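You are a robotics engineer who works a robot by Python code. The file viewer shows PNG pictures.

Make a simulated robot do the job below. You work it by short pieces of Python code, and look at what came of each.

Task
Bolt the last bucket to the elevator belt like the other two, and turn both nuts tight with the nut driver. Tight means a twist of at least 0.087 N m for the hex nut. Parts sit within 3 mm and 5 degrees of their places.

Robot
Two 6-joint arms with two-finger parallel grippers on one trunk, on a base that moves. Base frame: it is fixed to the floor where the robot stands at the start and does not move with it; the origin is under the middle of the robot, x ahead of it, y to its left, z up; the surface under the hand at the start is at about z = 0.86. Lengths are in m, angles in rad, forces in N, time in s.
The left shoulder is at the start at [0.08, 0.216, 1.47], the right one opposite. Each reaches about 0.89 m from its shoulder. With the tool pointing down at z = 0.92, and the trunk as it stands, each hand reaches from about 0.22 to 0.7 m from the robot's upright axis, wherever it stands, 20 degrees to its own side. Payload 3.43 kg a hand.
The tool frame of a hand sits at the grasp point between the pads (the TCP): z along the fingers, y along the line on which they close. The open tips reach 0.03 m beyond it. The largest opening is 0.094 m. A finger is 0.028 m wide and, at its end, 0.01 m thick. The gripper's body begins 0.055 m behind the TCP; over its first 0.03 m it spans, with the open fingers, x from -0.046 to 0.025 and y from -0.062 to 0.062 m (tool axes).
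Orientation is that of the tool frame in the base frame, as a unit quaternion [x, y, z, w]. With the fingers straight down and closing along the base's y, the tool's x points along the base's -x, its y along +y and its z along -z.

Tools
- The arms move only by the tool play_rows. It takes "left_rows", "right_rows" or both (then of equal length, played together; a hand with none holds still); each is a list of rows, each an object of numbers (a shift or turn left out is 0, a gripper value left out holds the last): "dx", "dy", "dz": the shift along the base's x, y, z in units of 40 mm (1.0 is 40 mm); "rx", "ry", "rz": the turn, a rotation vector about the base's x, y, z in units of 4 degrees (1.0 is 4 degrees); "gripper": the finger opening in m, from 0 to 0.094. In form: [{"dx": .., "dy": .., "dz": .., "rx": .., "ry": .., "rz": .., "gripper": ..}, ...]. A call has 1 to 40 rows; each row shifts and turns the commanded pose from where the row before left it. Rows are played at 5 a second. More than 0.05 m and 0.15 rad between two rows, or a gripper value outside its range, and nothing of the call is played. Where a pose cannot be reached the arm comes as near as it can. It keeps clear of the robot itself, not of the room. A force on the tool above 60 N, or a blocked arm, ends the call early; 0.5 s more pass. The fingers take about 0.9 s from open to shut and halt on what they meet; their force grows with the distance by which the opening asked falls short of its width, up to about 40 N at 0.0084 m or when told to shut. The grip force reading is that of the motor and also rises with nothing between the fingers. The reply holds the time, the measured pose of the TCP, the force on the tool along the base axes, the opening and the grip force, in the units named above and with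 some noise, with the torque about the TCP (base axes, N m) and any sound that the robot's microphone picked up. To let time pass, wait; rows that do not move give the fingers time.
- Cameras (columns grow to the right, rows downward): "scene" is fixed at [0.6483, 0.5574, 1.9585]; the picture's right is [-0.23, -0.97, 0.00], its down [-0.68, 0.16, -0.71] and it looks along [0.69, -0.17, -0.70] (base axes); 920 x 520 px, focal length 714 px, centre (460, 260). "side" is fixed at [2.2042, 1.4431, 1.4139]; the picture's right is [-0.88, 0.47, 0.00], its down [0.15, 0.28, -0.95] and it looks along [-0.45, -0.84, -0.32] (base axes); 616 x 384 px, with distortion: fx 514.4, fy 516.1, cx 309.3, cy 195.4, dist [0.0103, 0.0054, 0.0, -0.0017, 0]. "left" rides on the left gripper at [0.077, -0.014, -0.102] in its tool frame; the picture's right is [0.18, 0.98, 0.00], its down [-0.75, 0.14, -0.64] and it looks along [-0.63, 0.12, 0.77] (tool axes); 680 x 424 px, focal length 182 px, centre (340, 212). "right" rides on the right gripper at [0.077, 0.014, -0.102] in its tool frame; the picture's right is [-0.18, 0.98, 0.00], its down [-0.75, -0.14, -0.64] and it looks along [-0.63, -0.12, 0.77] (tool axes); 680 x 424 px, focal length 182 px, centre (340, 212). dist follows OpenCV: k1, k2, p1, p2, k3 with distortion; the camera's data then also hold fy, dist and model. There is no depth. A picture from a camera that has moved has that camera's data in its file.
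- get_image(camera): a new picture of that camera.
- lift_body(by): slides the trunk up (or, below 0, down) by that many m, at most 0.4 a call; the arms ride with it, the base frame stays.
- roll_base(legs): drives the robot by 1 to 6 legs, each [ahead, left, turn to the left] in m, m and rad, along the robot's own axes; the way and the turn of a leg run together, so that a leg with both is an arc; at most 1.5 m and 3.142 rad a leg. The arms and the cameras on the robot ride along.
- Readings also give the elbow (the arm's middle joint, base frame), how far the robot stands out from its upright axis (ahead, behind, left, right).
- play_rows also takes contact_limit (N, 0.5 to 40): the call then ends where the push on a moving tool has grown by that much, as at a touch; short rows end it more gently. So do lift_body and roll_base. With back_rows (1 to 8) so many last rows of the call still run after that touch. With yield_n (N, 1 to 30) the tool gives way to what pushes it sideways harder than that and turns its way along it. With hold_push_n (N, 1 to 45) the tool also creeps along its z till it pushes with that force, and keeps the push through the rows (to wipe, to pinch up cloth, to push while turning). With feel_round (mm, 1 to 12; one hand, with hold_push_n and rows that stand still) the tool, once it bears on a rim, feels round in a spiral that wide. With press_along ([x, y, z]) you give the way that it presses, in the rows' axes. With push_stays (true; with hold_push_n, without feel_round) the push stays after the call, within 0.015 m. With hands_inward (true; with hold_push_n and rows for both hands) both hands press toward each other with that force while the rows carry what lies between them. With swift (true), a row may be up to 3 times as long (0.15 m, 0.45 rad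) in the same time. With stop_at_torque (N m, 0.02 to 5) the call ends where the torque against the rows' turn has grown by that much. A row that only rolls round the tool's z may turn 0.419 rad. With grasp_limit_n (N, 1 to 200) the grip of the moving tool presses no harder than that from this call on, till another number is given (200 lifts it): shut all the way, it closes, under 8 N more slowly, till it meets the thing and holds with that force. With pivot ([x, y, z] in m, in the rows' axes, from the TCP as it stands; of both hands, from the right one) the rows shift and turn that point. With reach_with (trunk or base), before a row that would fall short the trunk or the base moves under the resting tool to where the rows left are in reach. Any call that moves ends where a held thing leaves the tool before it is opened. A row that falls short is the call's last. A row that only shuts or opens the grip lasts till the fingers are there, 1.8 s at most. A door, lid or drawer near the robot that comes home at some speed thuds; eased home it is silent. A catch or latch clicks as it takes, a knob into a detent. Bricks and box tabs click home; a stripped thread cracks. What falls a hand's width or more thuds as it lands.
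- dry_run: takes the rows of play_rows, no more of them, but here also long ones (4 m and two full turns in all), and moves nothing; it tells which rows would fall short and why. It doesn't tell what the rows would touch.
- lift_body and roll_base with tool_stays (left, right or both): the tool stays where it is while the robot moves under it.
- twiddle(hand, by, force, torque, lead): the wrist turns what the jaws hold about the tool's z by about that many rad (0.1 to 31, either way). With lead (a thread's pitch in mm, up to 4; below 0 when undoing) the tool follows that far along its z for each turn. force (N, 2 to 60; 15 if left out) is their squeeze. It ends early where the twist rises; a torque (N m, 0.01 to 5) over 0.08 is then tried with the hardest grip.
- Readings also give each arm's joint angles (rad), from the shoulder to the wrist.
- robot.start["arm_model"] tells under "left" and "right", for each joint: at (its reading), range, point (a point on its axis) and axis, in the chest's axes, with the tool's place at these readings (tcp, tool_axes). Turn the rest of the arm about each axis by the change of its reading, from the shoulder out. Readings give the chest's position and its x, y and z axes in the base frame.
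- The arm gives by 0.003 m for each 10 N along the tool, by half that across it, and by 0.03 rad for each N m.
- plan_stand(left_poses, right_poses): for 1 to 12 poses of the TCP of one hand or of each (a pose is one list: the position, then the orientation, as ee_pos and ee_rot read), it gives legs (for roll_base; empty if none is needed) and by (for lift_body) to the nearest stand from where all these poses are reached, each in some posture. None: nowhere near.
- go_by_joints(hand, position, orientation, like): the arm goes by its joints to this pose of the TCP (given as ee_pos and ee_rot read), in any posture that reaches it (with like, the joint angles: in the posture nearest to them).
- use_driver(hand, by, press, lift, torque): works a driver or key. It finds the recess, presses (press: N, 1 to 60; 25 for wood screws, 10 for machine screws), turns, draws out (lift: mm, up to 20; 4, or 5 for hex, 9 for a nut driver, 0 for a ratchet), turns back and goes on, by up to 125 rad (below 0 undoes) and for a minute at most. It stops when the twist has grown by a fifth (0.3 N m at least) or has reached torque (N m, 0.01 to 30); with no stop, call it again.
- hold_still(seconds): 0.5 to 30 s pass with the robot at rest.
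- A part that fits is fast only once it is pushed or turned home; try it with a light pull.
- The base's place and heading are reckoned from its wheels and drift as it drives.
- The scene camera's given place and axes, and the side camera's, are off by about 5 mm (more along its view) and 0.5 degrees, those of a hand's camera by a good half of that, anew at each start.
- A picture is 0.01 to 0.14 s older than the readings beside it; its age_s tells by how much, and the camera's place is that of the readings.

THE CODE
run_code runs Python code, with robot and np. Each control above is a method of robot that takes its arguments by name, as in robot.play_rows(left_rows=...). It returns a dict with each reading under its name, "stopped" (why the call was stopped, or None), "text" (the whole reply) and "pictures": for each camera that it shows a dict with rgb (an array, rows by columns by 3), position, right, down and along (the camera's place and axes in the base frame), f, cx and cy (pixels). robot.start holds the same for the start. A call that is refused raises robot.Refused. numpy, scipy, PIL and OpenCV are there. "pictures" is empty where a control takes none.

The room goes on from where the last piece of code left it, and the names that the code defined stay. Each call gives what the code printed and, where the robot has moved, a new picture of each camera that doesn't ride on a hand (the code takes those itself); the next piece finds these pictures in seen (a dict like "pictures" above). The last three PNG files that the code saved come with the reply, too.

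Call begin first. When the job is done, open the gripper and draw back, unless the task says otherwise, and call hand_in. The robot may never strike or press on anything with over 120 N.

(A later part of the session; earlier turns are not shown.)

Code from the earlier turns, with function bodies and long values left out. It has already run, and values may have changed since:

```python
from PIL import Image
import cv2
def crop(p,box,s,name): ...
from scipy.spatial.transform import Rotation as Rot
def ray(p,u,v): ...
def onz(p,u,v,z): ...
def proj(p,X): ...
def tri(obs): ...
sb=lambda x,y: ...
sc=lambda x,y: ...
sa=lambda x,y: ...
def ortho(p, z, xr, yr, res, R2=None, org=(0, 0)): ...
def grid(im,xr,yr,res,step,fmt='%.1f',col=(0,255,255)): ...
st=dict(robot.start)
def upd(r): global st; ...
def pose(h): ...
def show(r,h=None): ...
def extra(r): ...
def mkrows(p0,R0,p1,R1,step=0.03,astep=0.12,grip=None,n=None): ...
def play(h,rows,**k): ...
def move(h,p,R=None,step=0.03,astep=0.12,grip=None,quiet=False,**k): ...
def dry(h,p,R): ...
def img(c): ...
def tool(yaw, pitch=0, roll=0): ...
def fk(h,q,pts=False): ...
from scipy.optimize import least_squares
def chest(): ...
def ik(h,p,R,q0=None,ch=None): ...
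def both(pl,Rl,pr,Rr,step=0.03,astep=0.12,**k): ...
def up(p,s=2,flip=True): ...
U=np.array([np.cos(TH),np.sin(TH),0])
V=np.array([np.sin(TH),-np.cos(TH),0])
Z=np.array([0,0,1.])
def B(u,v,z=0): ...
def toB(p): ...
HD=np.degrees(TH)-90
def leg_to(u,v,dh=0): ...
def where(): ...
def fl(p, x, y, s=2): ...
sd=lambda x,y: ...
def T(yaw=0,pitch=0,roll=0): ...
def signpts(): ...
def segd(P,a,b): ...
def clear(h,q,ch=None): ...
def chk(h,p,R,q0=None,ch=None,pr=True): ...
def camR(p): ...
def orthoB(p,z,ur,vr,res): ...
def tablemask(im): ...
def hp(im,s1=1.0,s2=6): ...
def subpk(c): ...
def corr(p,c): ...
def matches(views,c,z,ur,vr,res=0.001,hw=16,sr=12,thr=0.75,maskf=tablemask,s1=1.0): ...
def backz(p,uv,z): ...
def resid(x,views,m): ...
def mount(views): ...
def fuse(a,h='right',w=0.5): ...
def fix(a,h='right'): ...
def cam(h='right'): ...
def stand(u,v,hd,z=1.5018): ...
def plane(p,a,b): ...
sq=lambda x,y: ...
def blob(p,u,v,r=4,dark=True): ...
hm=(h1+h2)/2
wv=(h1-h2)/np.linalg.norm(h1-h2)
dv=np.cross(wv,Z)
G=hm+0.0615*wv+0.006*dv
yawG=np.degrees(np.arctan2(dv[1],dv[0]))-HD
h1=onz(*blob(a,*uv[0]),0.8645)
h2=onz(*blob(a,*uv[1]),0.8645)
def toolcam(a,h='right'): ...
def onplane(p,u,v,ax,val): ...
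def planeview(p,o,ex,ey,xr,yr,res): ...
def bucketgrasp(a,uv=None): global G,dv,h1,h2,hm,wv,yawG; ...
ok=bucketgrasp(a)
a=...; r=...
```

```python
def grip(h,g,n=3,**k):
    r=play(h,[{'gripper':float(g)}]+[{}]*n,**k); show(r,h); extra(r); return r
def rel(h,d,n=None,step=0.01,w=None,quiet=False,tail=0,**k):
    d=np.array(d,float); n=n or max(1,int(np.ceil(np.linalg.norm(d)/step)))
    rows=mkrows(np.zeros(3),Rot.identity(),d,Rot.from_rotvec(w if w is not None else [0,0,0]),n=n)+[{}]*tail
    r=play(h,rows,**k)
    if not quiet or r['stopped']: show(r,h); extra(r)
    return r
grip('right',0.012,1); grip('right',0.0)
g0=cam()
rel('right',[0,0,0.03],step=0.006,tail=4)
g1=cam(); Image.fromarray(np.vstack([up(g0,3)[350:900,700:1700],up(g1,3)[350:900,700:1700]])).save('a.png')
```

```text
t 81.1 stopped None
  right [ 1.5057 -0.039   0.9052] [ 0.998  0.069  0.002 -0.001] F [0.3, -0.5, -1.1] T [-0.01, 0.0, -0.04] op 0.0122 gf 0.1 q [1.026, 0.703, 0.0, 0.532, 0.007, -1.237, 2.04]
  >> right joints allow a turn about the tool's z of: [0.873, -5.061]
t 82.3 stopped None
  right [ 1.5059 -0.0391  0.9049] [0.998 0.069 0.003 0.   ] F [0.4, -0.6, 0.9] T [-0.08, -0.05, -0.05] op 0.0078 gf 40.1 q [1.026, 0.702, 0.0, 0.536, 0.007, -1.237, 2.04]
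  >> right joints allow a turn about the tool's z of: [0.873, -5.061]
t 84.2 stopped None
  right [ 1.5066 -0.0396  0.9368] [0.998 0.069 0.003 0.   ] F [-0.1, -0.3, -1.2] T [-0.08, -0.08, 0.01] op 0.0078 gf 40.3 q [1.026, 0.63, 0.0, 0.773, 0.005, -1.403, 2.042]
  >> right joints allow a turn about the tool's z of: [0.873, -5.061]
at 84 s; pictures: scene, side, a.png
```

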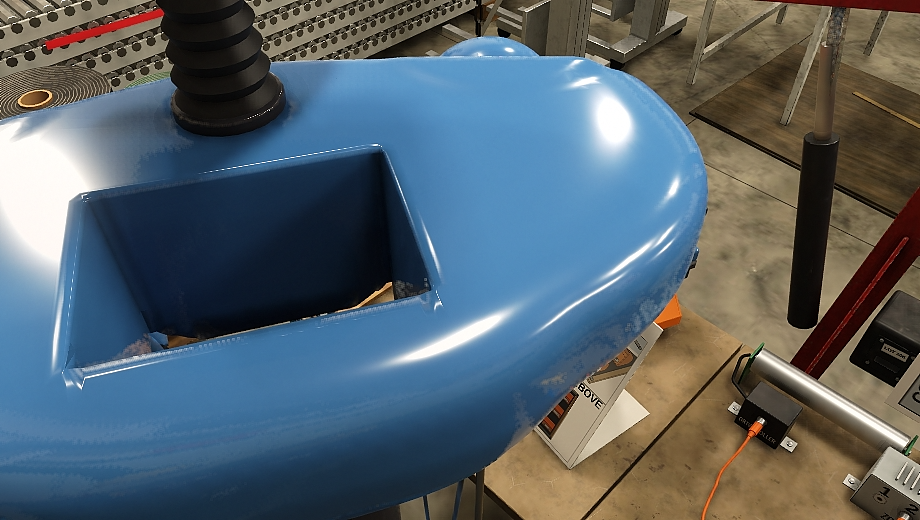

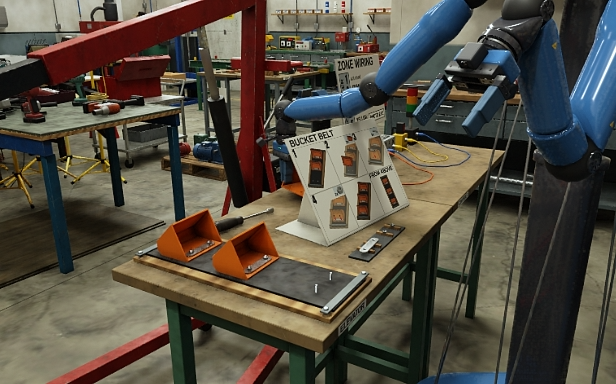

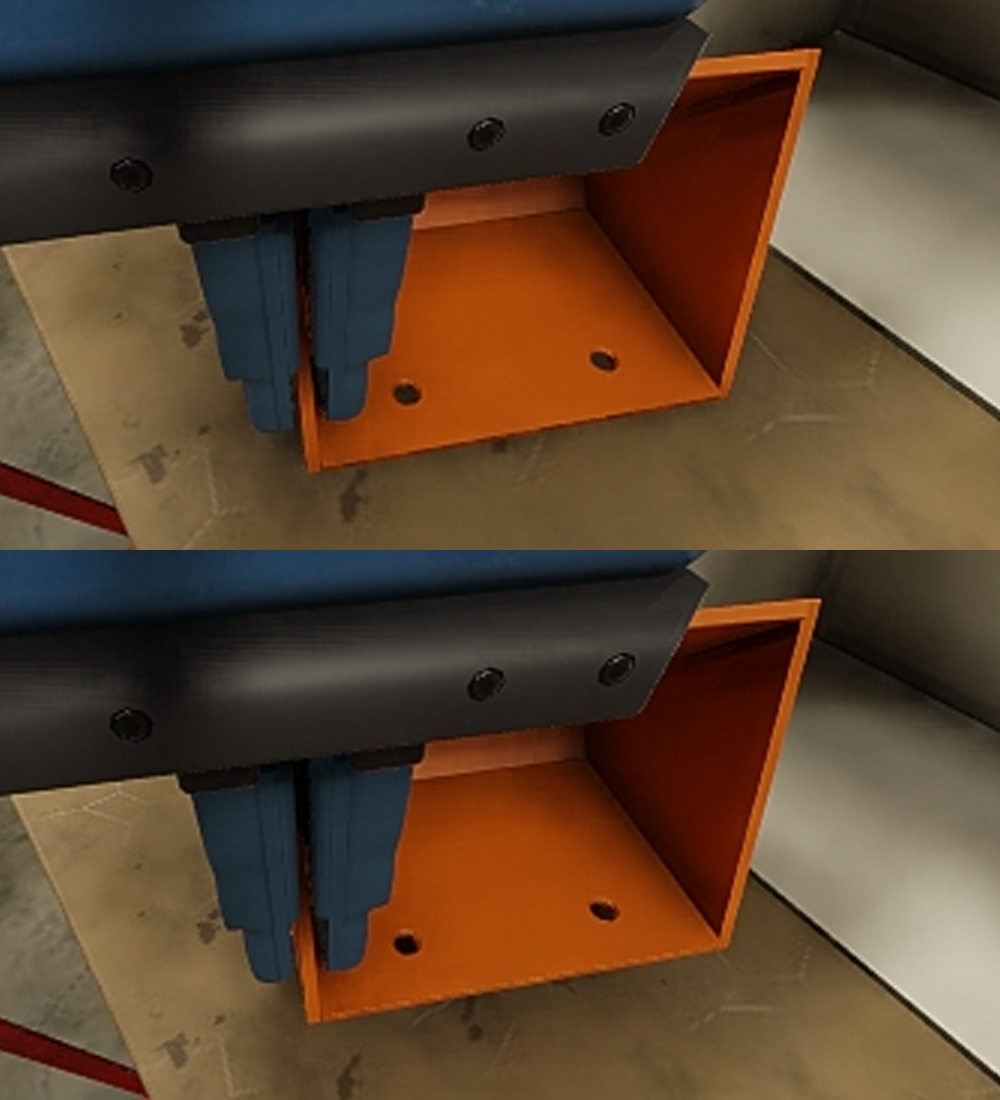

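```python
p0=pose('right')[0]
for p,R in [(np.r_[p0[:2],1.07],T(yawG)),(np.r_[p0[:2],1.09],T(0)),(B(-0.66,0.53,1.18),T(0,15)),(B(-0.66,0.53,1.28),T(0,33))]: chk('right',p,R)
r=move('right',np.r_[p0[:2],1.07],None,step=0.012)
r=move('right',np.r_[p0[:2],1.09],T(0),astep=0.08)
r=move('right',B(-0.66,0.53,1.18),T(0,17),step=0.015,astep=0.06)
r=move('right',B(-0.66,0.53,1.28),T(0,35),step=0.015,astep=0.06)
g2=cam(); Image.fromarray(up(g2)).save('a.png')
```

```text
[-0.6581  0.5111  1.07  ] [ 1.0216  0.6028  0.      1.2442 -0.0001 -1.8468  2.048 ] err 0.0000 margin 0.16 {'upper': 0.067, 'fore': 0.058, 'hand': 0.16, 'cam': 0.219, 'tip': 0.165}
[-0.6581  0.5111  1.09  ] [ 1.0217  0.6144  0.      1.2876 -0.0001 -1.9018  0.0606] err 0.0000 margin 0.11 {'upper': 0.067, 'fore': 0.064, 'hand': 0.161, 'cam': 0.124, 'tip': 0.165}
[-0.66  0.53  1.18] [ 1.0213  0.6055  0.      1.5817 -0.017  -1.9256  0.053 ] err 0.0000 margin 0.08 {'upper': 0.067, 'fore': 0.074, 'hand': 0.189, 'cam': 0.157, 'tip': 0.189}
[-0.66  0.53  1.28] [ 1.0135  0.6     0.      1.8832 -0.0398 -1.9079  0.0445] err 0.0000 margin 0.10 {'upper': 0.067, 'fore': 0.077, 'hand': 0.228, 'cam': 0.194, 'tip': 0.227}
t 87.1 stopped None
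  right [ 1.505  -0.0379  1.0695] [0.998 0.069 0.003 0.   ] F [-0.2, 0.5, -1.1] T [-0.09, -0.04, -0.01] op 0.0078 gf 39.8 q [1.026, 0.592, 0.0, 1.258, 0.005, -1.848, 2.044]
  >> right joints allow a turn about the tool's z of: [0.873, -5.061]
t 92.6 stopped None
  right [ 1.5081 -0.0419  1.0894] [ 0.489  0.872 -0.001 -0.001] F [0.4, 1.3, -1.4] T [0.09, -0.02, -0.01] op 0.0078 gf 39.4 q [1.023, 0.62, 0.0, 1.274, -0.003, -1.894, 0.061]
  >> right joints allow a turn about the tool's z of: [2.793, -2.967]
t 94.4 stopped None
  right [ 1.516  -0.0547  1.1779] [ 0.483  0.864 -0.074  0.126] F [-0.1, -0.1, -0.4] T [0.04, -0.02, -0.01] op 0.0078 gf 39.9 q [1.018, 0.581, 0.0, 1.614, -0.028, -1.902, 0.054]
  >> right joints allow a turn about the tool's z of: [2.967, -2.967]
t 96.2 stopped None
  right [ 1.5133 -0.0599  1.281 ] [ 0.465  0.831 -0.146  0.267] F [0.3, 0.5, -2.0] T [0.1, -0.06, 0.03] op 0.0078 gf 40.3 q [1.021, 0.581, 0.0, 1.906, -0.033, -1.869, 0.042]
  >> right joints allow a turn about the tool's z of: [2.967, -2.967]
at 96 s; pictures: scene, side, a.png
```

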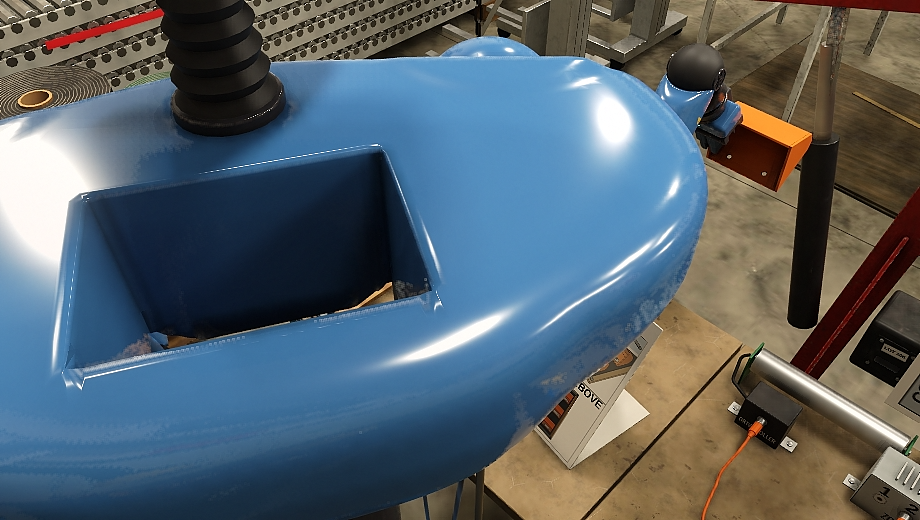

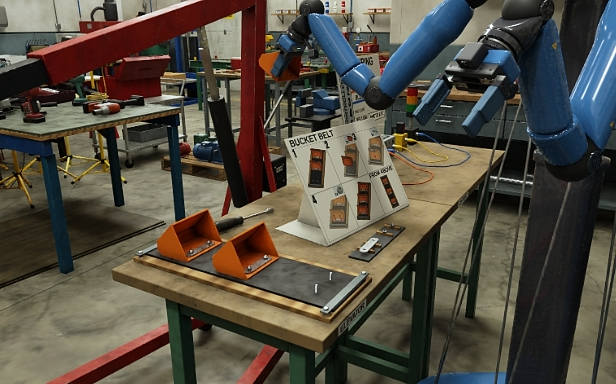

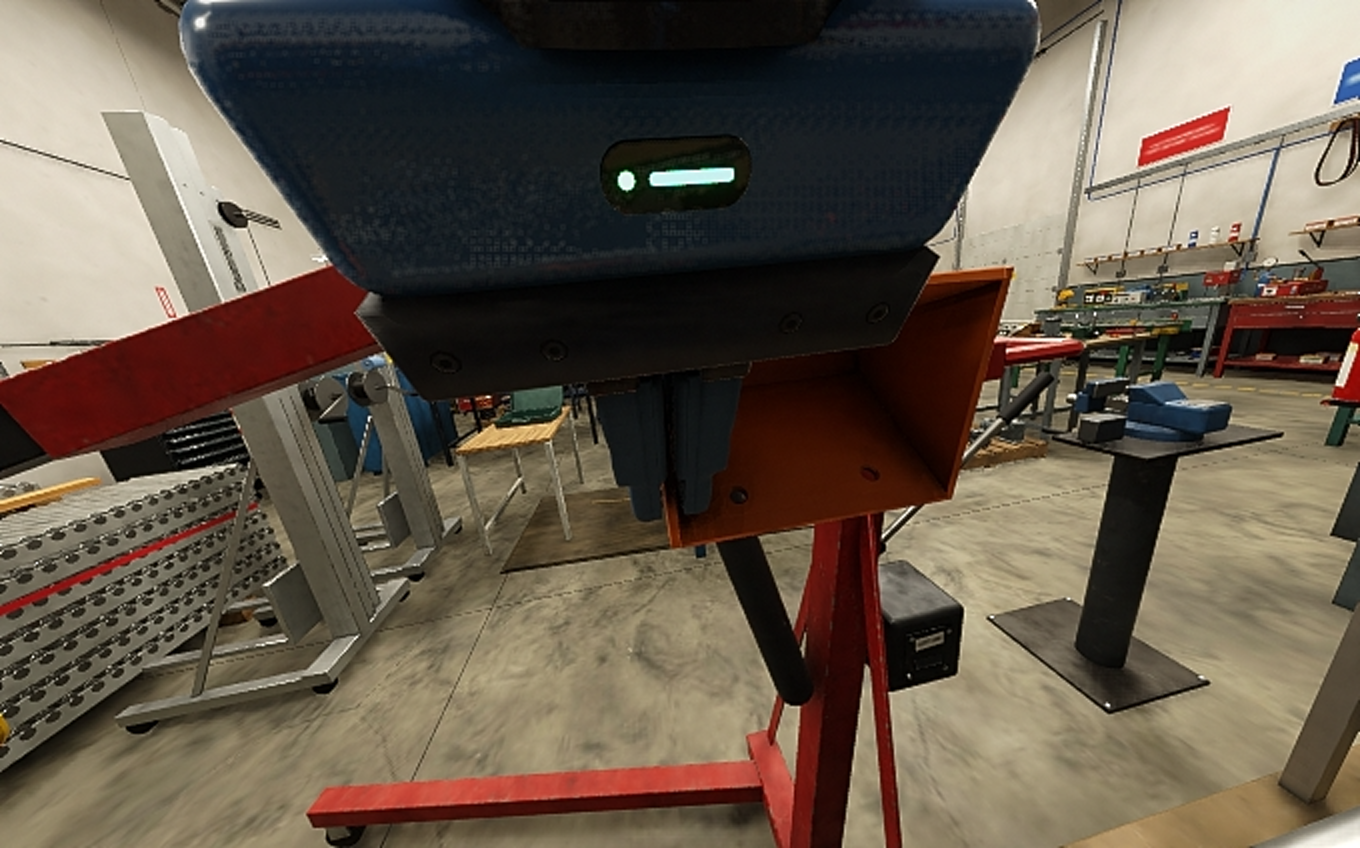

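```python
r=upd(robot.roll_base(legs=[leg_to(-0.66,-0.48)])); extra(r); where(); print(r['stopped'])
if not r['stopped']:
    r=upd(robot.roll_base(legs=[leg_to(-0.11,-0.46)])); extra(r); where(); print(r['stopped'])
print(toB(pose('right')[0]))
chk('right',B(-0.13,0.25,1.27),T(0,45))
a=cam(); Image.fromarray(up(a)).save('a.png')
```

```text
robot uv [-0.6607 -0.4814] rel heading 62.12 chest z 1.5016 [-0.833, 0.007]
None
robot uv [-0.1057 -0.4579] rel heading 62.01 chest z 1.5022 [-0.833, 0.007]
None
[-0.1093  0.3414  1.2819]
[-0.13  0.25  1.27] [ 1.0618  0.2789  0.      2.3099 -0.0119 -1.8033  0.0101] err 0.0000 margin 0.20 {'upper': 0.389, 'fore': 0.381, 'hand': 0.265, 'cam': 0.328, 'tip': 0.219}
at 103 s; pictures: scene, side, a.png
```

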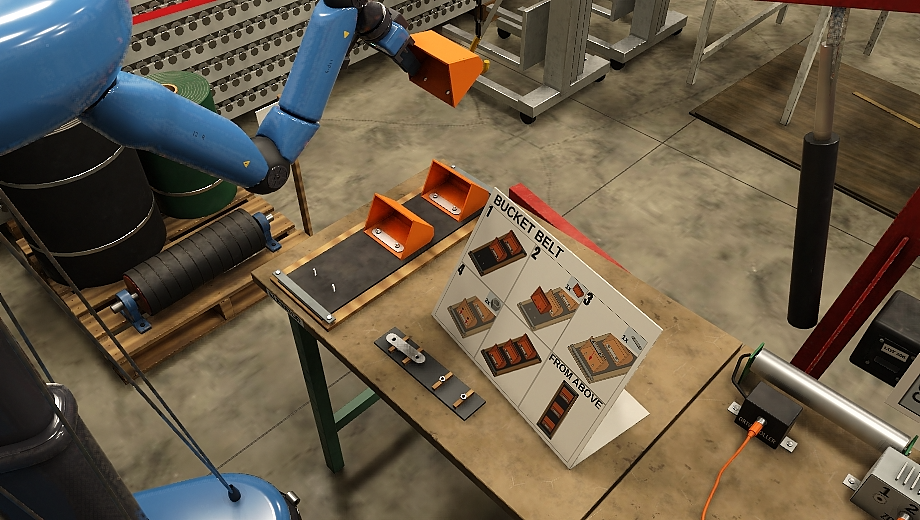

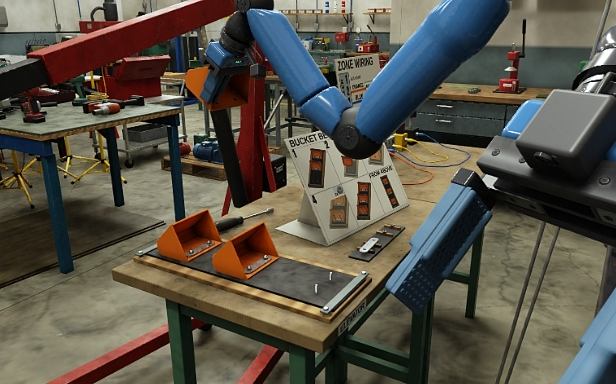

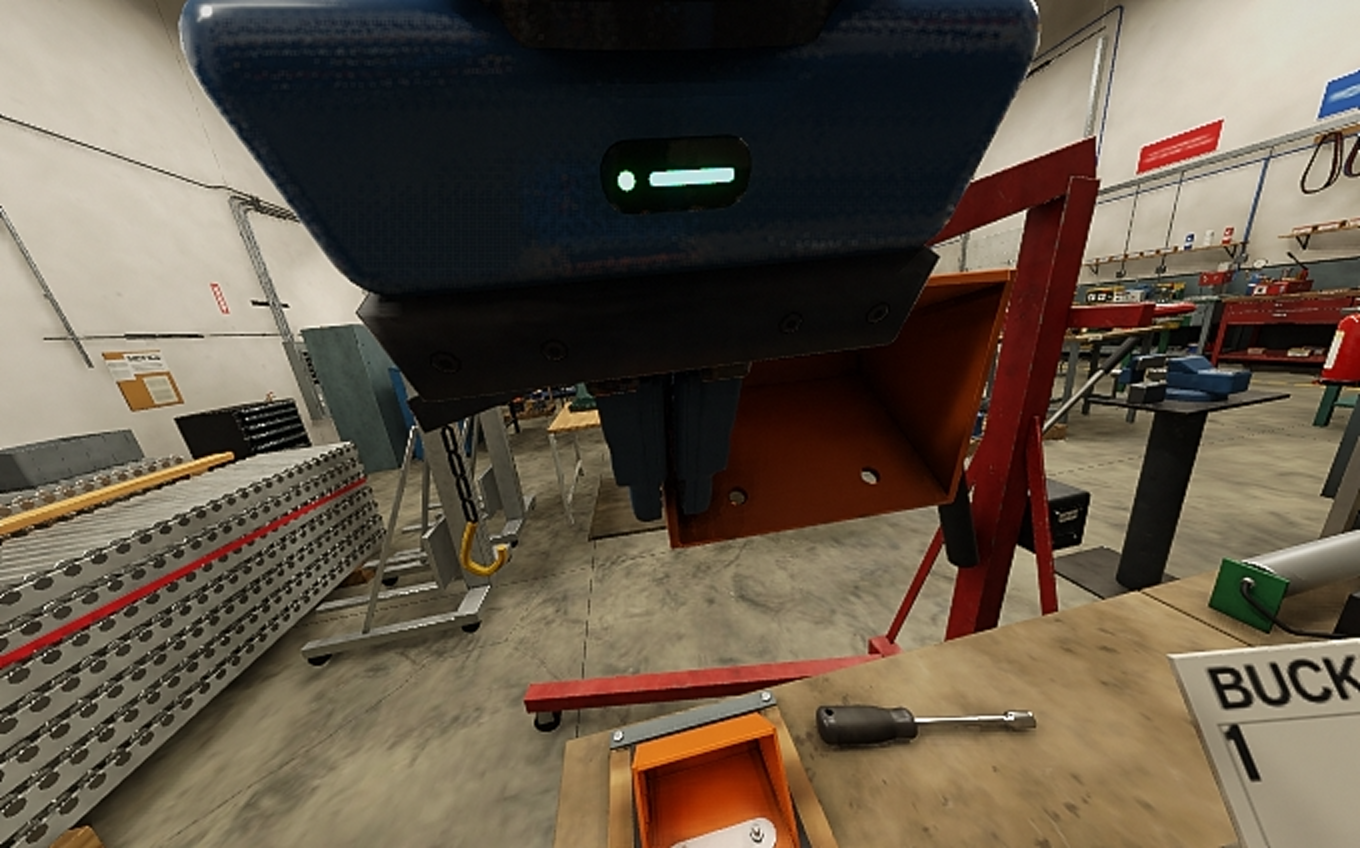

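```python
r=move('right',B(-0.12,0.23,1.22),T(0,38),step=0.015,astep=0.06,quiet=True)
r=upd(robot.roll_base(legs=[[0,0,float(np.radians(HD+5)-st['robot x, y, heading'][2])]],tool_stays='right')); extra(r); where(); print(r['stopped'])
chk('right',B(-0.08,0.12,1.06),T(0,0))
r=move('right',B(-0.08,0.12,1.06),T(0,0),step=0.015,astep=0.06)
b1=cam(); Image.fromarray(up(b1)).save('a.png')
```

```text
robot uv [-0.1054 -0.4599] rel heading 5.29 chest z 1.5022 [-0.833, 0.007]
None
[-0.08  0.12  1.06] [-0.3612  0.5326  0.      1.3306 -0.0002 -1.8632  0.4552] err 0.0000 margin 0.14 {'upper': 0.432, 'fore': 0.338, 'hand': 0.271, 'cam': 0.364, 'tip': 0.249}
t 117.6 stopped None
  right [1.7941 0.5961 1.0605] [ 0.487  0.873  0.001 -0.002] F [1.1, -0.4, -1.4] T [0.07, -0.03, 0.0] op 0.0078 gf 39.7 q [-0.36, 0.534, 0.0, 1.332, 0.002, -1.869, 0.45]
  >> right joints allow a turn about the tool's z of: [2.443, -3.316]
at 118 s; pictures: scene, side, a.png
```

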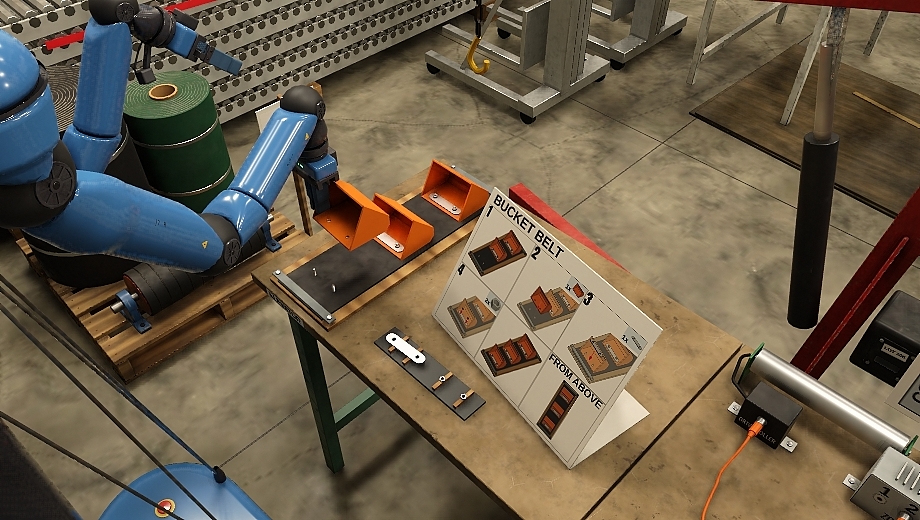

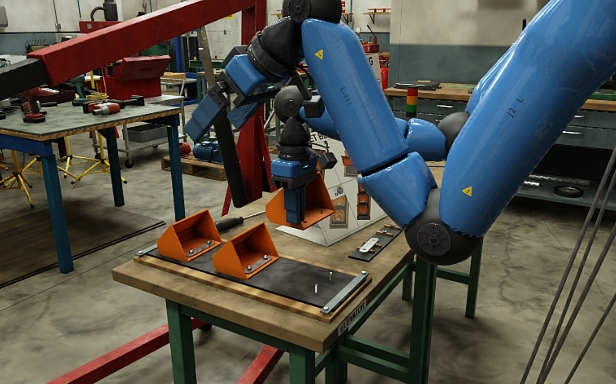

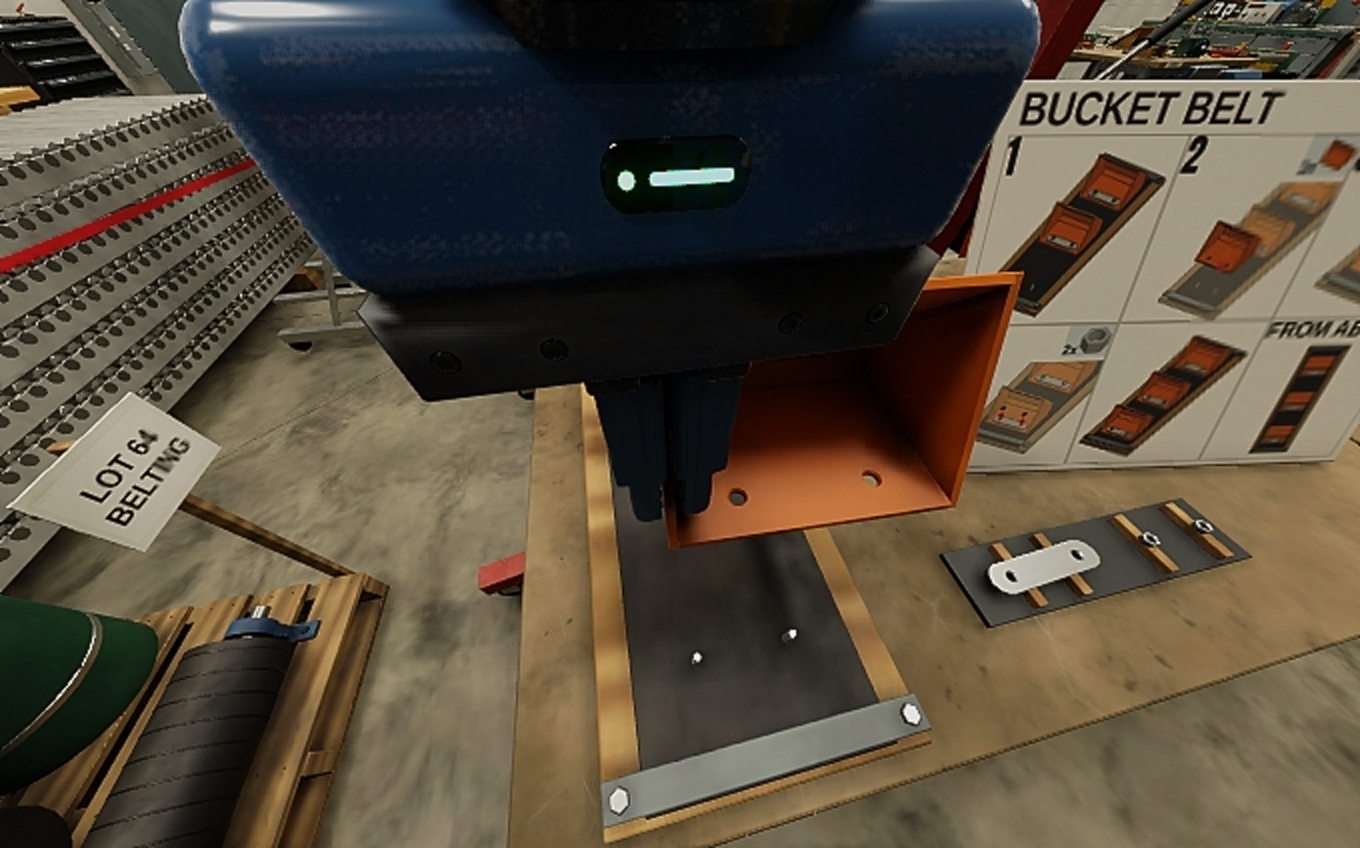

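```python
t1=onz(*fl(b1,697,657),0.9015);t2=onz(*fl(b1,793,633),0.9015);print(toB(t1),toB(t2),np.linalg.norm(t1-t2))
def zoom(p,X,r=16,s=12,mark=None):
    uv=proj(p,X)[0] if len(X)==3 else np.array(X); x0,y0=int(uv[0])-r,int(uv[1])-r
    pad=cv2.copyMakeBorder(p['rgb'],100,100,100,100,cv2.BORDER_CONSTANT)
    im=cv2.resize(pad[y0+100:y0+100+2*r,x0+100:x0+100+2*r],None,fx=s,fy=s,interpolation=cv2.INTER_CUBIC).copy()
    if mark is not None:
        for mk,col in mark:
            for q in (proj(p,mk) if np.shape(mk)[-1]==3 else np.atleast_2d(mk)):
                cv2.circle(im,(int((q[0]-x0)*s),int((q[1]-y0)*s)),1,col,-1)
    return np.ascontiguousarray(im[::-1,::-1])
def ring(c,r,n=24,R=None):
    t=np.linspace(0,2*np.pi,n,endpoint=False); o=np.c_[r*np.cos(t),r*np.sin(t),0*t]
    return c+(o if R is None else R.apply(o))
bs=[b1]
mid=toB((t1+t2)/2)
for du,dv_,z in [(0.06,0.04,0.975),(-0.01,0.04,0.975),(0.11,0.03,0.975),(0.06,0.03,0.958)]:
    move('right',B(mid[0]+du,mid[1]+dv_,z),T(0),step=0.012,quiet=True); bs.append(cam())
Image.fromarray(np.vstack([np.hstack([zoom(b,t,12,11,[(ring(t,0.003),(255,0,0))]) for b in bs]) for t in (t1,t2)])).save('a.png')
Image.fromarray(up(bs[-1])).save('b.png')
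```

```text
[-0.0872  0.0743  0.9015] [-0.1506  0.0759  0.9015] 0.06343095548034551
at 125 s; pictures: scene, side, a.png, b.png
```

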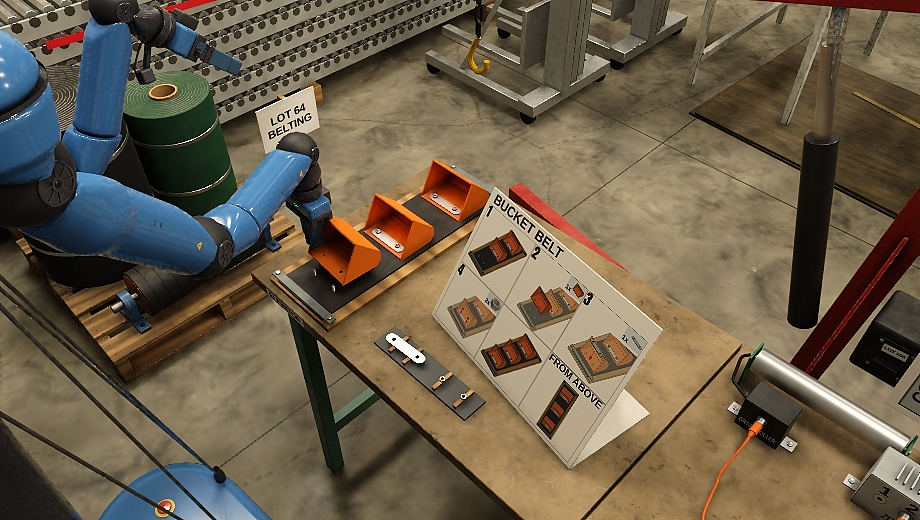

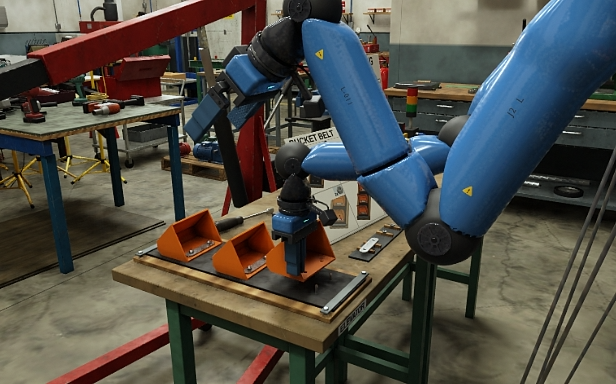

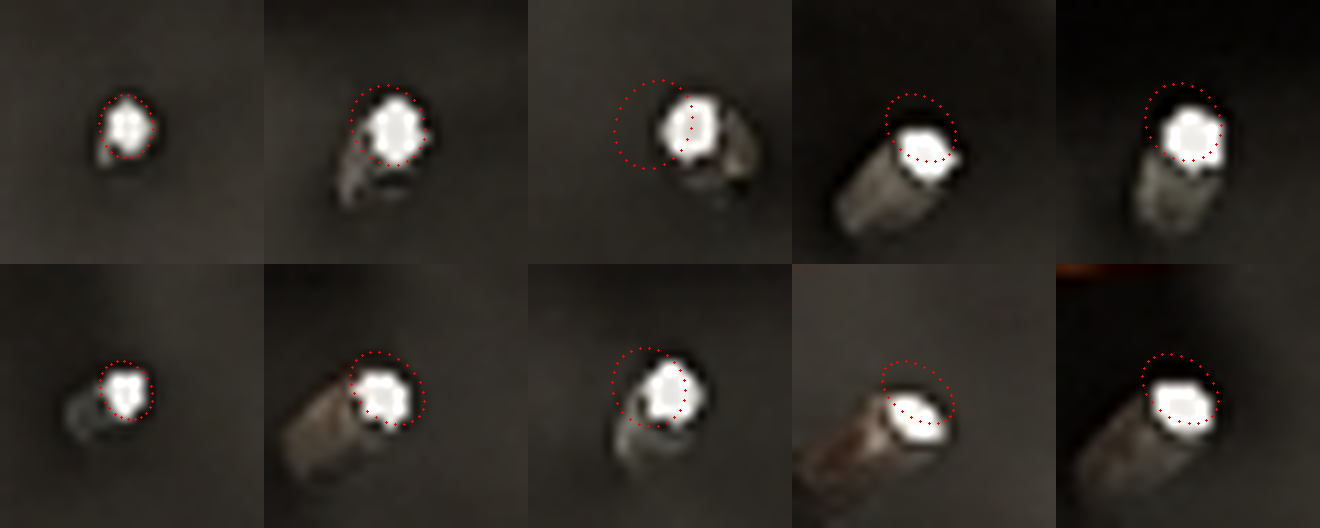

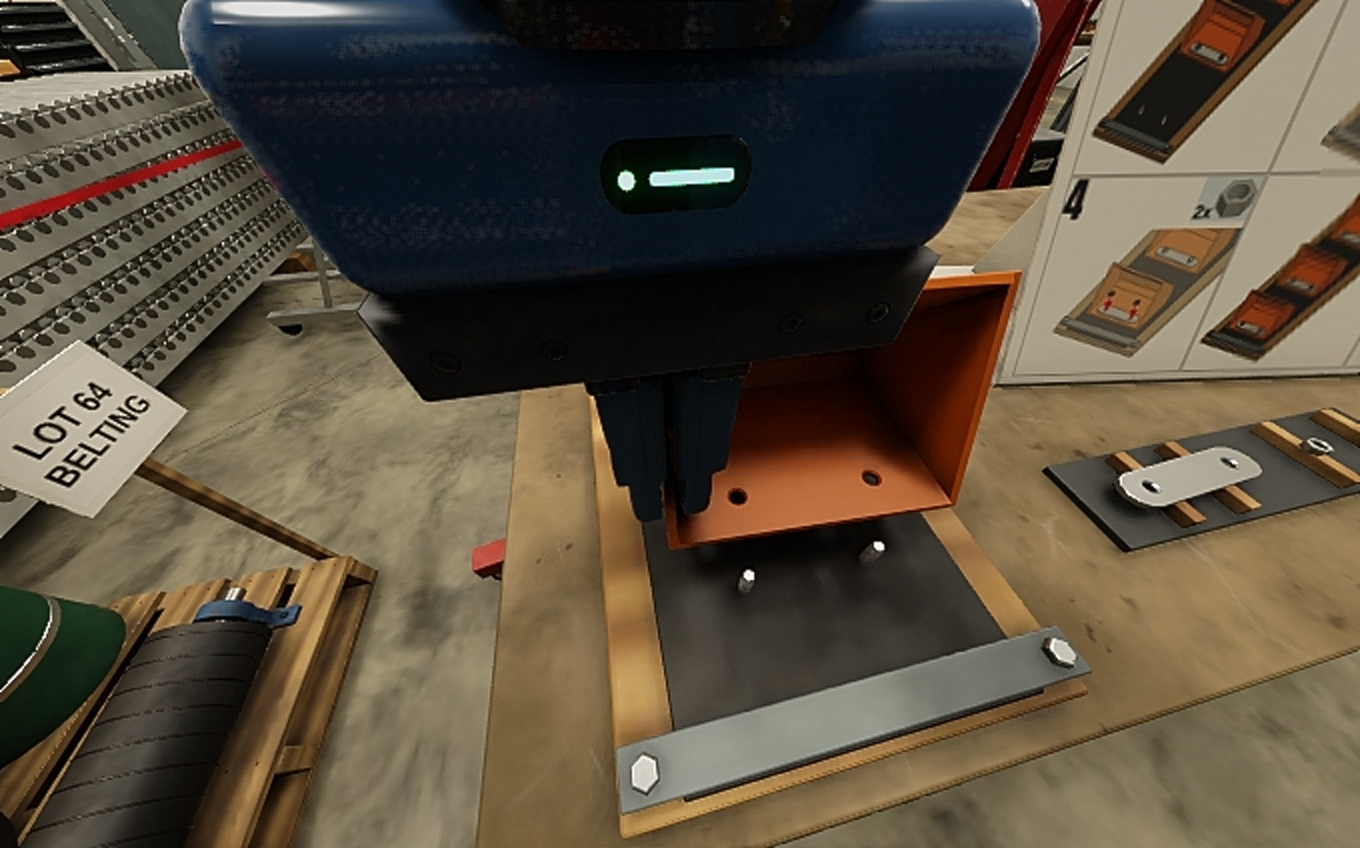

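```python
def bright(p,X,r=8,thr=190):
    u,v=proj(p,X)[0]; g=cv2.cvtColor(p['rgb'],cv2.COLOR_RGB2GRAY).astype(float)
    x0,y0=int(u),int(v); w=g[y0-r:y0+r+1,x0-r:x0+r+1]; k=np.clip((w-120)/(230-120),0,1)
    n,lab=cv2.connectedComponents((k>0).astype(np.uint8)); j=1+np.argmax([k[lab==i].sum() for i in range(1,n)]); k=k*(lab==j)
    Y,Xx=np.mgrid[y0-r:y0+r+1,x0-r:x0+r+1]; return p,(k*Xx).sum()/k.sum()+0.5,(k*Y).sum()/k.sum()+0.5
T1,e1=tri([bright(b,t1) for b in bs]);T2,e2=tri([bright(b,t2) for b in bs]);print(toB(T1),e1,toB(T2),e2,np.linalg.norm(T1-T2))
for b in bs:
    o1=toB(onz(*bright(b,t1),T1[2]));o2=toB(onz(*bright(b,t2),T1[2])); print(o1,o2,np.linalg.norm(o1-o2),np.degrees(np.arctan2(o2[1]-o1[1],o1[0]-o2[0])))
pts=[(738,497),(871,478),(672,548),(954,506),(1022,272),(858,378)]
Image.fromarray(np.vstack([np.hstack([zoom(b,fl(b,*q)[1:],10,11) for q in pts]) for b in (g0,g1,bs[-1])])).save('a.png')
```

```text
[-0.0888  0.0744  0.896 ] [0.0012, 0.0004, 0.0005, 0.001, 0.0002] [-0.1528  0.0759  0.8965] [0.0009, 0.0004, 0.0005, 0.0009, 0.0003] 0.0639914543707129
[-0.0877  0.0749  0.896 ] [-0.1521  0.0764  0.896 ] 0.06443155253429937 1.332879111197046
[-0.0888  0.0748  0.896 ] [-0.1528  0.0764  0.896 ] 0.06403679574706576 1.4031461862700272
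[-0.0893  0.0745  0.896 ] [-0.1533  0.0762  0.896 ] 0.06401839989643317 1.4916285654637889
[-0.0892  0.0735  0.896 ] [-0.1532  0.0752  0.896 ] 0.0640403254507641 1.5122480568212815
[-0.0889  0.0743  0.896 ] [-0.1534  0.076   0.896 ] 0.06444218086222721 1.4776428382638103
at 125 s; pictures: a.png
```

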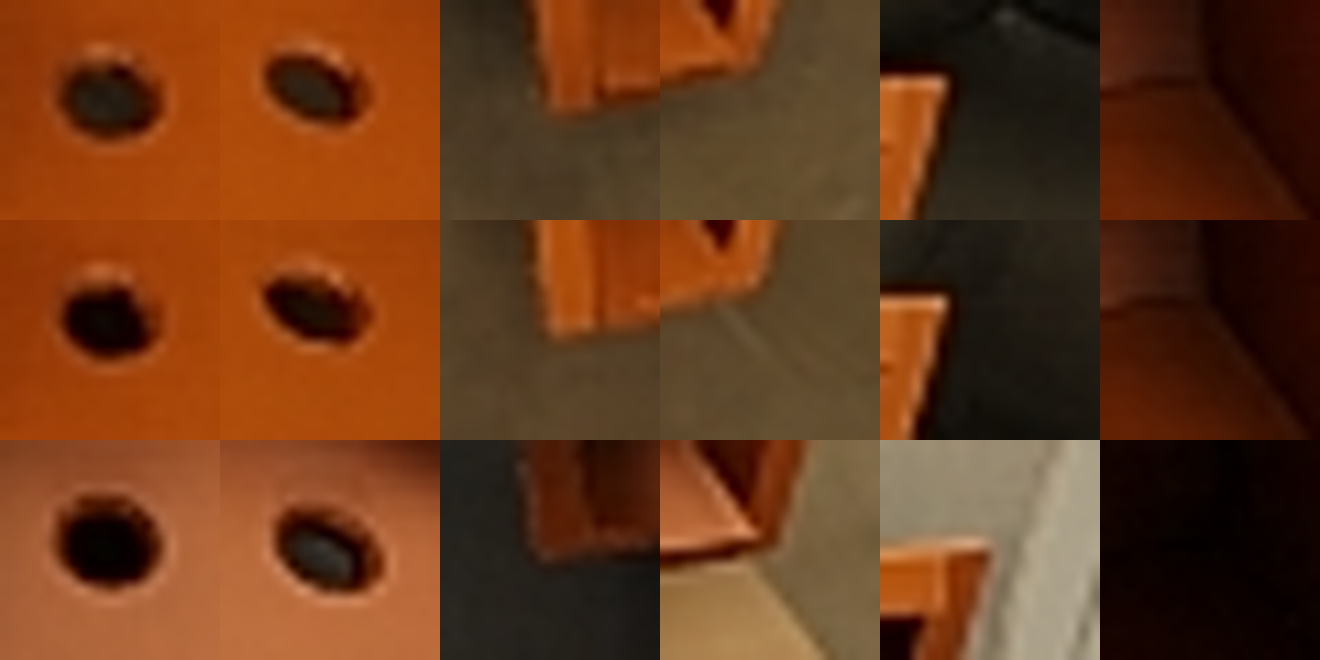

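```python
def unz(p,q,X,Y,r=10,s=11):
    u,v=fl(p,*q)[1:]; return int(u)-r+(2*r*s-X)/s,int(v)-r+(2*r*s-Y)/s
px0=[unz(g0,q,*w) for q,w in zip(pts,[(109,98),(94,89),(113,110),(92,68),(68,77)])]
px1=[unz(g0,q,*w) for q,w in zip(pts,[(108,101),(109,110),(103,118),(115,108),(112,102)])]
zs=[0.863,0.863,0.8617,0.8617,0.950]
def camtool(a,X,h='right'):   # world point -> tool frame via the picture's camera pose
    tc=toolcam(a,h); return tc['position']+(camR(tc)@camR(a).T@(np.atleast_2d(X)-a['position']).T).T
def toolworld(a,X,h='right'):
    tc=toolcam(a,h); return a['position']+(camR(a)@camR(tc).T@(np.atleast_2d(X)-tc['position']).T).T
Wp=np.array([onz(g0,*q,z) for q,z in zip(px0,zs)]); Mt=camtool(g0,Wp); print(Mt,np.linalg.norm(Mt[0]-Mt[1]),np.linalg.norm(Mt[2]-Mt[3]))
Mt[:2,2]-=0.0014
tc=toolcam(g0); piv=np.array([-0.01,0,-0.015])
def mv(x,M): return Rot.from_rotvec(x[:3]).apply(M-piv)+piv+x[3:]
s=least_squares(lambda x:np.r_[(proj(tc,mv(x,Mt))-px1).ravel()/0.4,x[:3]/0.05,x[3:]/0.0007],np.zeros(6),x_scale=0.01)
print(np.degrees(s.x[:3]),s.x[3:],s.fun[:10]*0.4); Hn=mv(s.x,Mt); print(Hn); BK=s.x.copy()
```

```text
[[ 0.0021 -0.0316  0.0422]
 [ 0.0025 -0.0966  0.0423]
 [ 0.0199  0.0019  0.0436]
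 [ 0.0207 -0.1278  0.0437]
 [-0.0222 -0.1277 -0.0449]] 0.06503021199778827 0.12973120777091832
[0.0631 0.2013 1.4953] [0.0002 0.0002 0.    ] [-0.1475 -0.194  -0.3653  0.1056  0.135   0.1644  0.235  -0.0478  0.0481  0.0131]
[[ 0.0033 -0.0311  0.0407]
 [ 0.0054 -0.0961  0.0407]
 [ 0.0203  0.0028  0.0435]
 [ 0.0244 -0.1268  0.0434]
 [-0.0188 -0.1277 -0.045 ]]
at 125 s; pictures: none, as the robot has not moved
```

```python
sc_=0.064/np.linalg.norm(Hn[0]-Hn[1]); HT=tc['position']+(Hn[:2]-tc['position'])*sc_; print(HT)
def align(HT,A,Bp,dz):
    # tool pose (fingers down) that puts tool points HT over A,Bp
    R0=T(0); d0=R0.apply(HT[1]-HT[0]); d1=Bp-A
    yaw=np.degrees(np.arctan2(d1[1],d1[0])-np.arctan2(d0[1],d0[0])); yaw=(yaw+180)%360-180
    R=T(yaw); return (A+Bp)/2+Z*dz-R.apply(HT.mean(0)),R,yaw
pt,Rt,yw=align(HT,T1,T2,0.003+0.004); print(toB(pt),yw)
move('right',pt+Z*0.01,Rt,step=0.008,quiet=True)
r=move('right',pt,Rt,step=0.004,contact_limit=2)
def holecheck(a):
    Hw=toolworld(a,HT); print('holes',toB(Hw),'\n  to bolts',toB(np.array([T1,T2]))-toB(Hw))
    return np.hstack([zoom(a,Hw[i],12,20,[(ring(t,0.0022),(0,255,0)),(ring(Hw[i],0.00375),(0,128,255))]) for i,t in enumerate((T1,T2))])
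a=cam(); Image.fromarray(holecheck(a)).save('a.png'); crop(img('side'),(250,200,380,330),6,'b.png')
```

```text
[[ 0.0045 -0.0304  0.0384]
 [ 0.0065 -0.0944  0.0384]]
[-0.0581  0.0772  0.9417] 3.199840924695735
t 127.6 stopped None
  right [1.7908 0.645  0.9396] [ 0.464  0.886  0.    -0.001] F [0.0, -0.8, -1.0] T [0.08, -0.05, 0.0] op 0.0078 gf 40.2 q [-0.44, 0.438, 0.0, 1.11, 0.0, -1.55, 0.482]
  >> right joints allow a turn about the tool's z of: [2.443, -3.491]
holes [[-0.0877  0.0739  0.901 ]
 [-0.1517  0.0753  0.901 ]] 
  to bolts [[-0.001   0.0005 -0.0049]
 [-0.001   0.0006 -0.0046]]
at 128 s; pictures: scene, side, a.png, b.png
```

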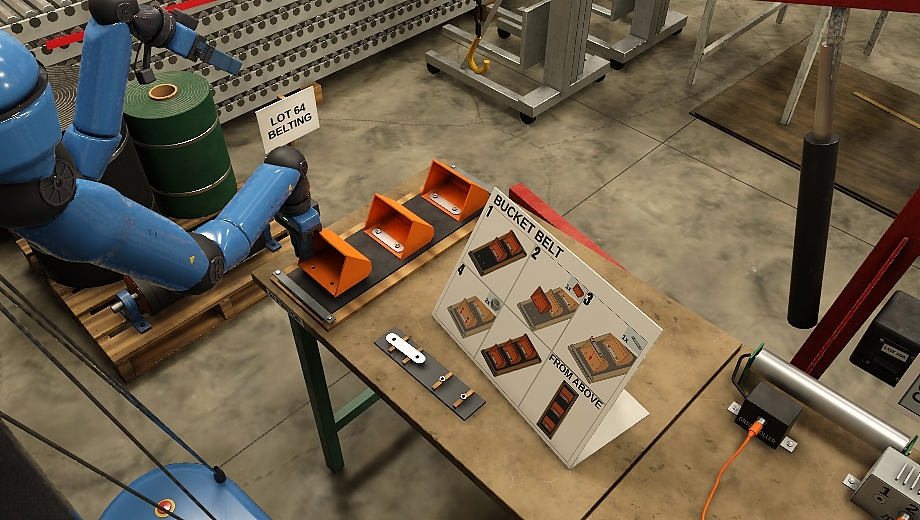

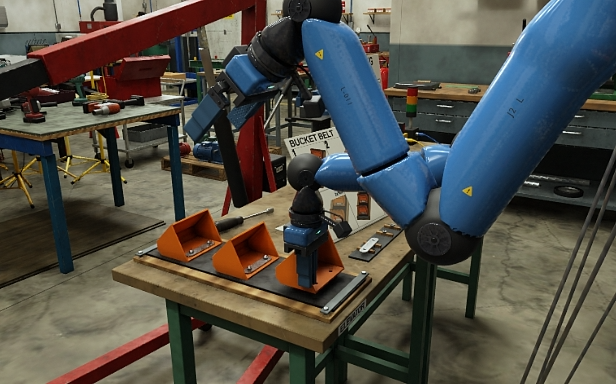

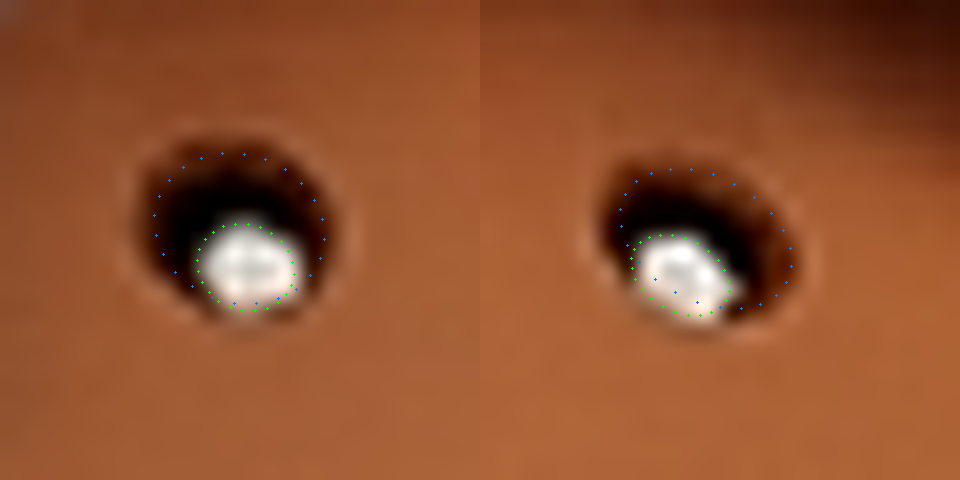

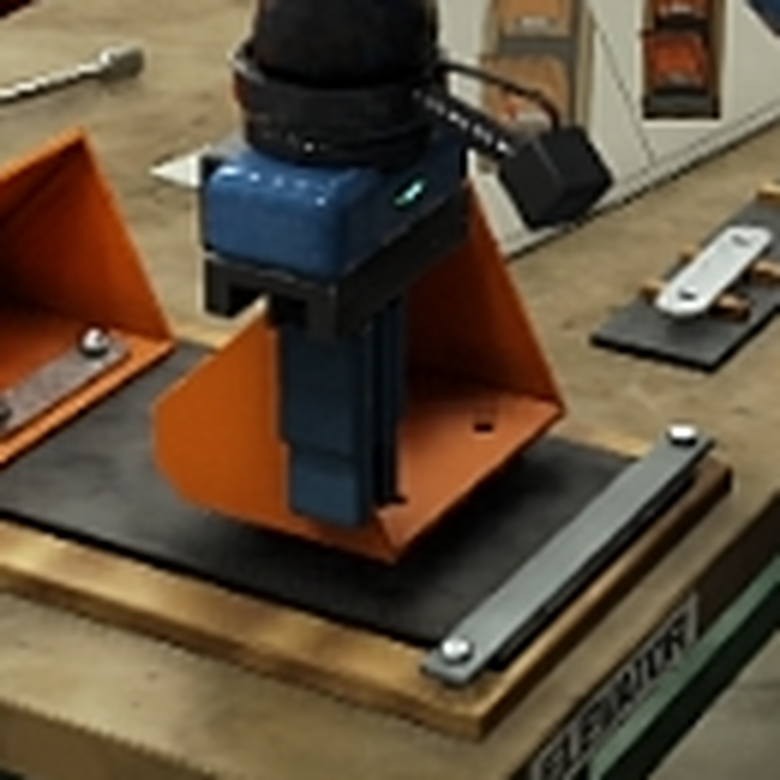

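```python
def dB(u,v,z=0): return u*U+v*V+z*Z
rel('right',dB(-0.0011,0.0003,0),quiet=True)
r=rel('right',[0,0,-0.010],step=0.002,contact_limit=2.5)
a=cam(); Image.fromarray(holecheck(a)).save('a.png')
if not r['stopped']:
    r=rel('right',[0,0,-0.018],step=0.002,contact_limit=3)
    r=upd(robot.hold_still(seconds=0.6)); show(r,'right')
    a=cam(); Image.fromarray(up(a,4)[500:1250,1000:2300]).save('b.png')
crop(img('side'),(200,200,380,330),6,'c.png')
```

```text
t 129.4 stopped None
  right [1.7904 0.6445 0.9289] [ 0.464  0.886  0.    -0.001] F [-0.4, -1.0, -1.1] T [0.05, -0.01, -0.01] op 0.0078 gf 40.6 q [-0.438, 0.443, 0.0, 1.072, 0.0, -1.515, 0.48]
  >> right joints allow a turn about the tool's z of: [2.443, -3.491]
holes [[-0.0885  0.0742  0.8911]
 [-0.1524  0.0756  0.8912]] 
  to bolts [[-0.0003  0.0002  0.0049]
 [-0.0003  0.0003  0.0053]]
t 131.1 stopped stopped in row 6 (right hand): the force on the tool changed by as much as was asked; the commanded pose now lies on the row's line, as far along as the tool got
  right [1.7894 0.6442 0.9219] [ 0.462  0.887  0.001 -0.001] F [0.9, 1.2, -0.9] T [0.01, 0.01, -0.03] op 0.0078 gf 39.9 q [-0.436, 0.447, 0.0, 1.042, 0.002, -1.491, 0.469]
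  >> right joints allow a turn about the tool's z of: [2.443, -3.491] | stopped in row 6 (right hand): the force on the tool changed by as much as was asked; the commanded pose now lies on the row's line, as far along as the tool got
t 131.7 stopped None
  right [1.7893 0.6443 0.922 ] [ 0.46   0.888  0.001 -0.002] F [0.7, 0.1, -1.0] T [0.07, -0.01, -0.03] op 0.0078 gf 40.1 q [-0.435, 0.447, 0.0, 1.04, 0.002, -1.491, 0.469]
at 132 s; pictures: scene, side, a.png, b.png, c.png
```

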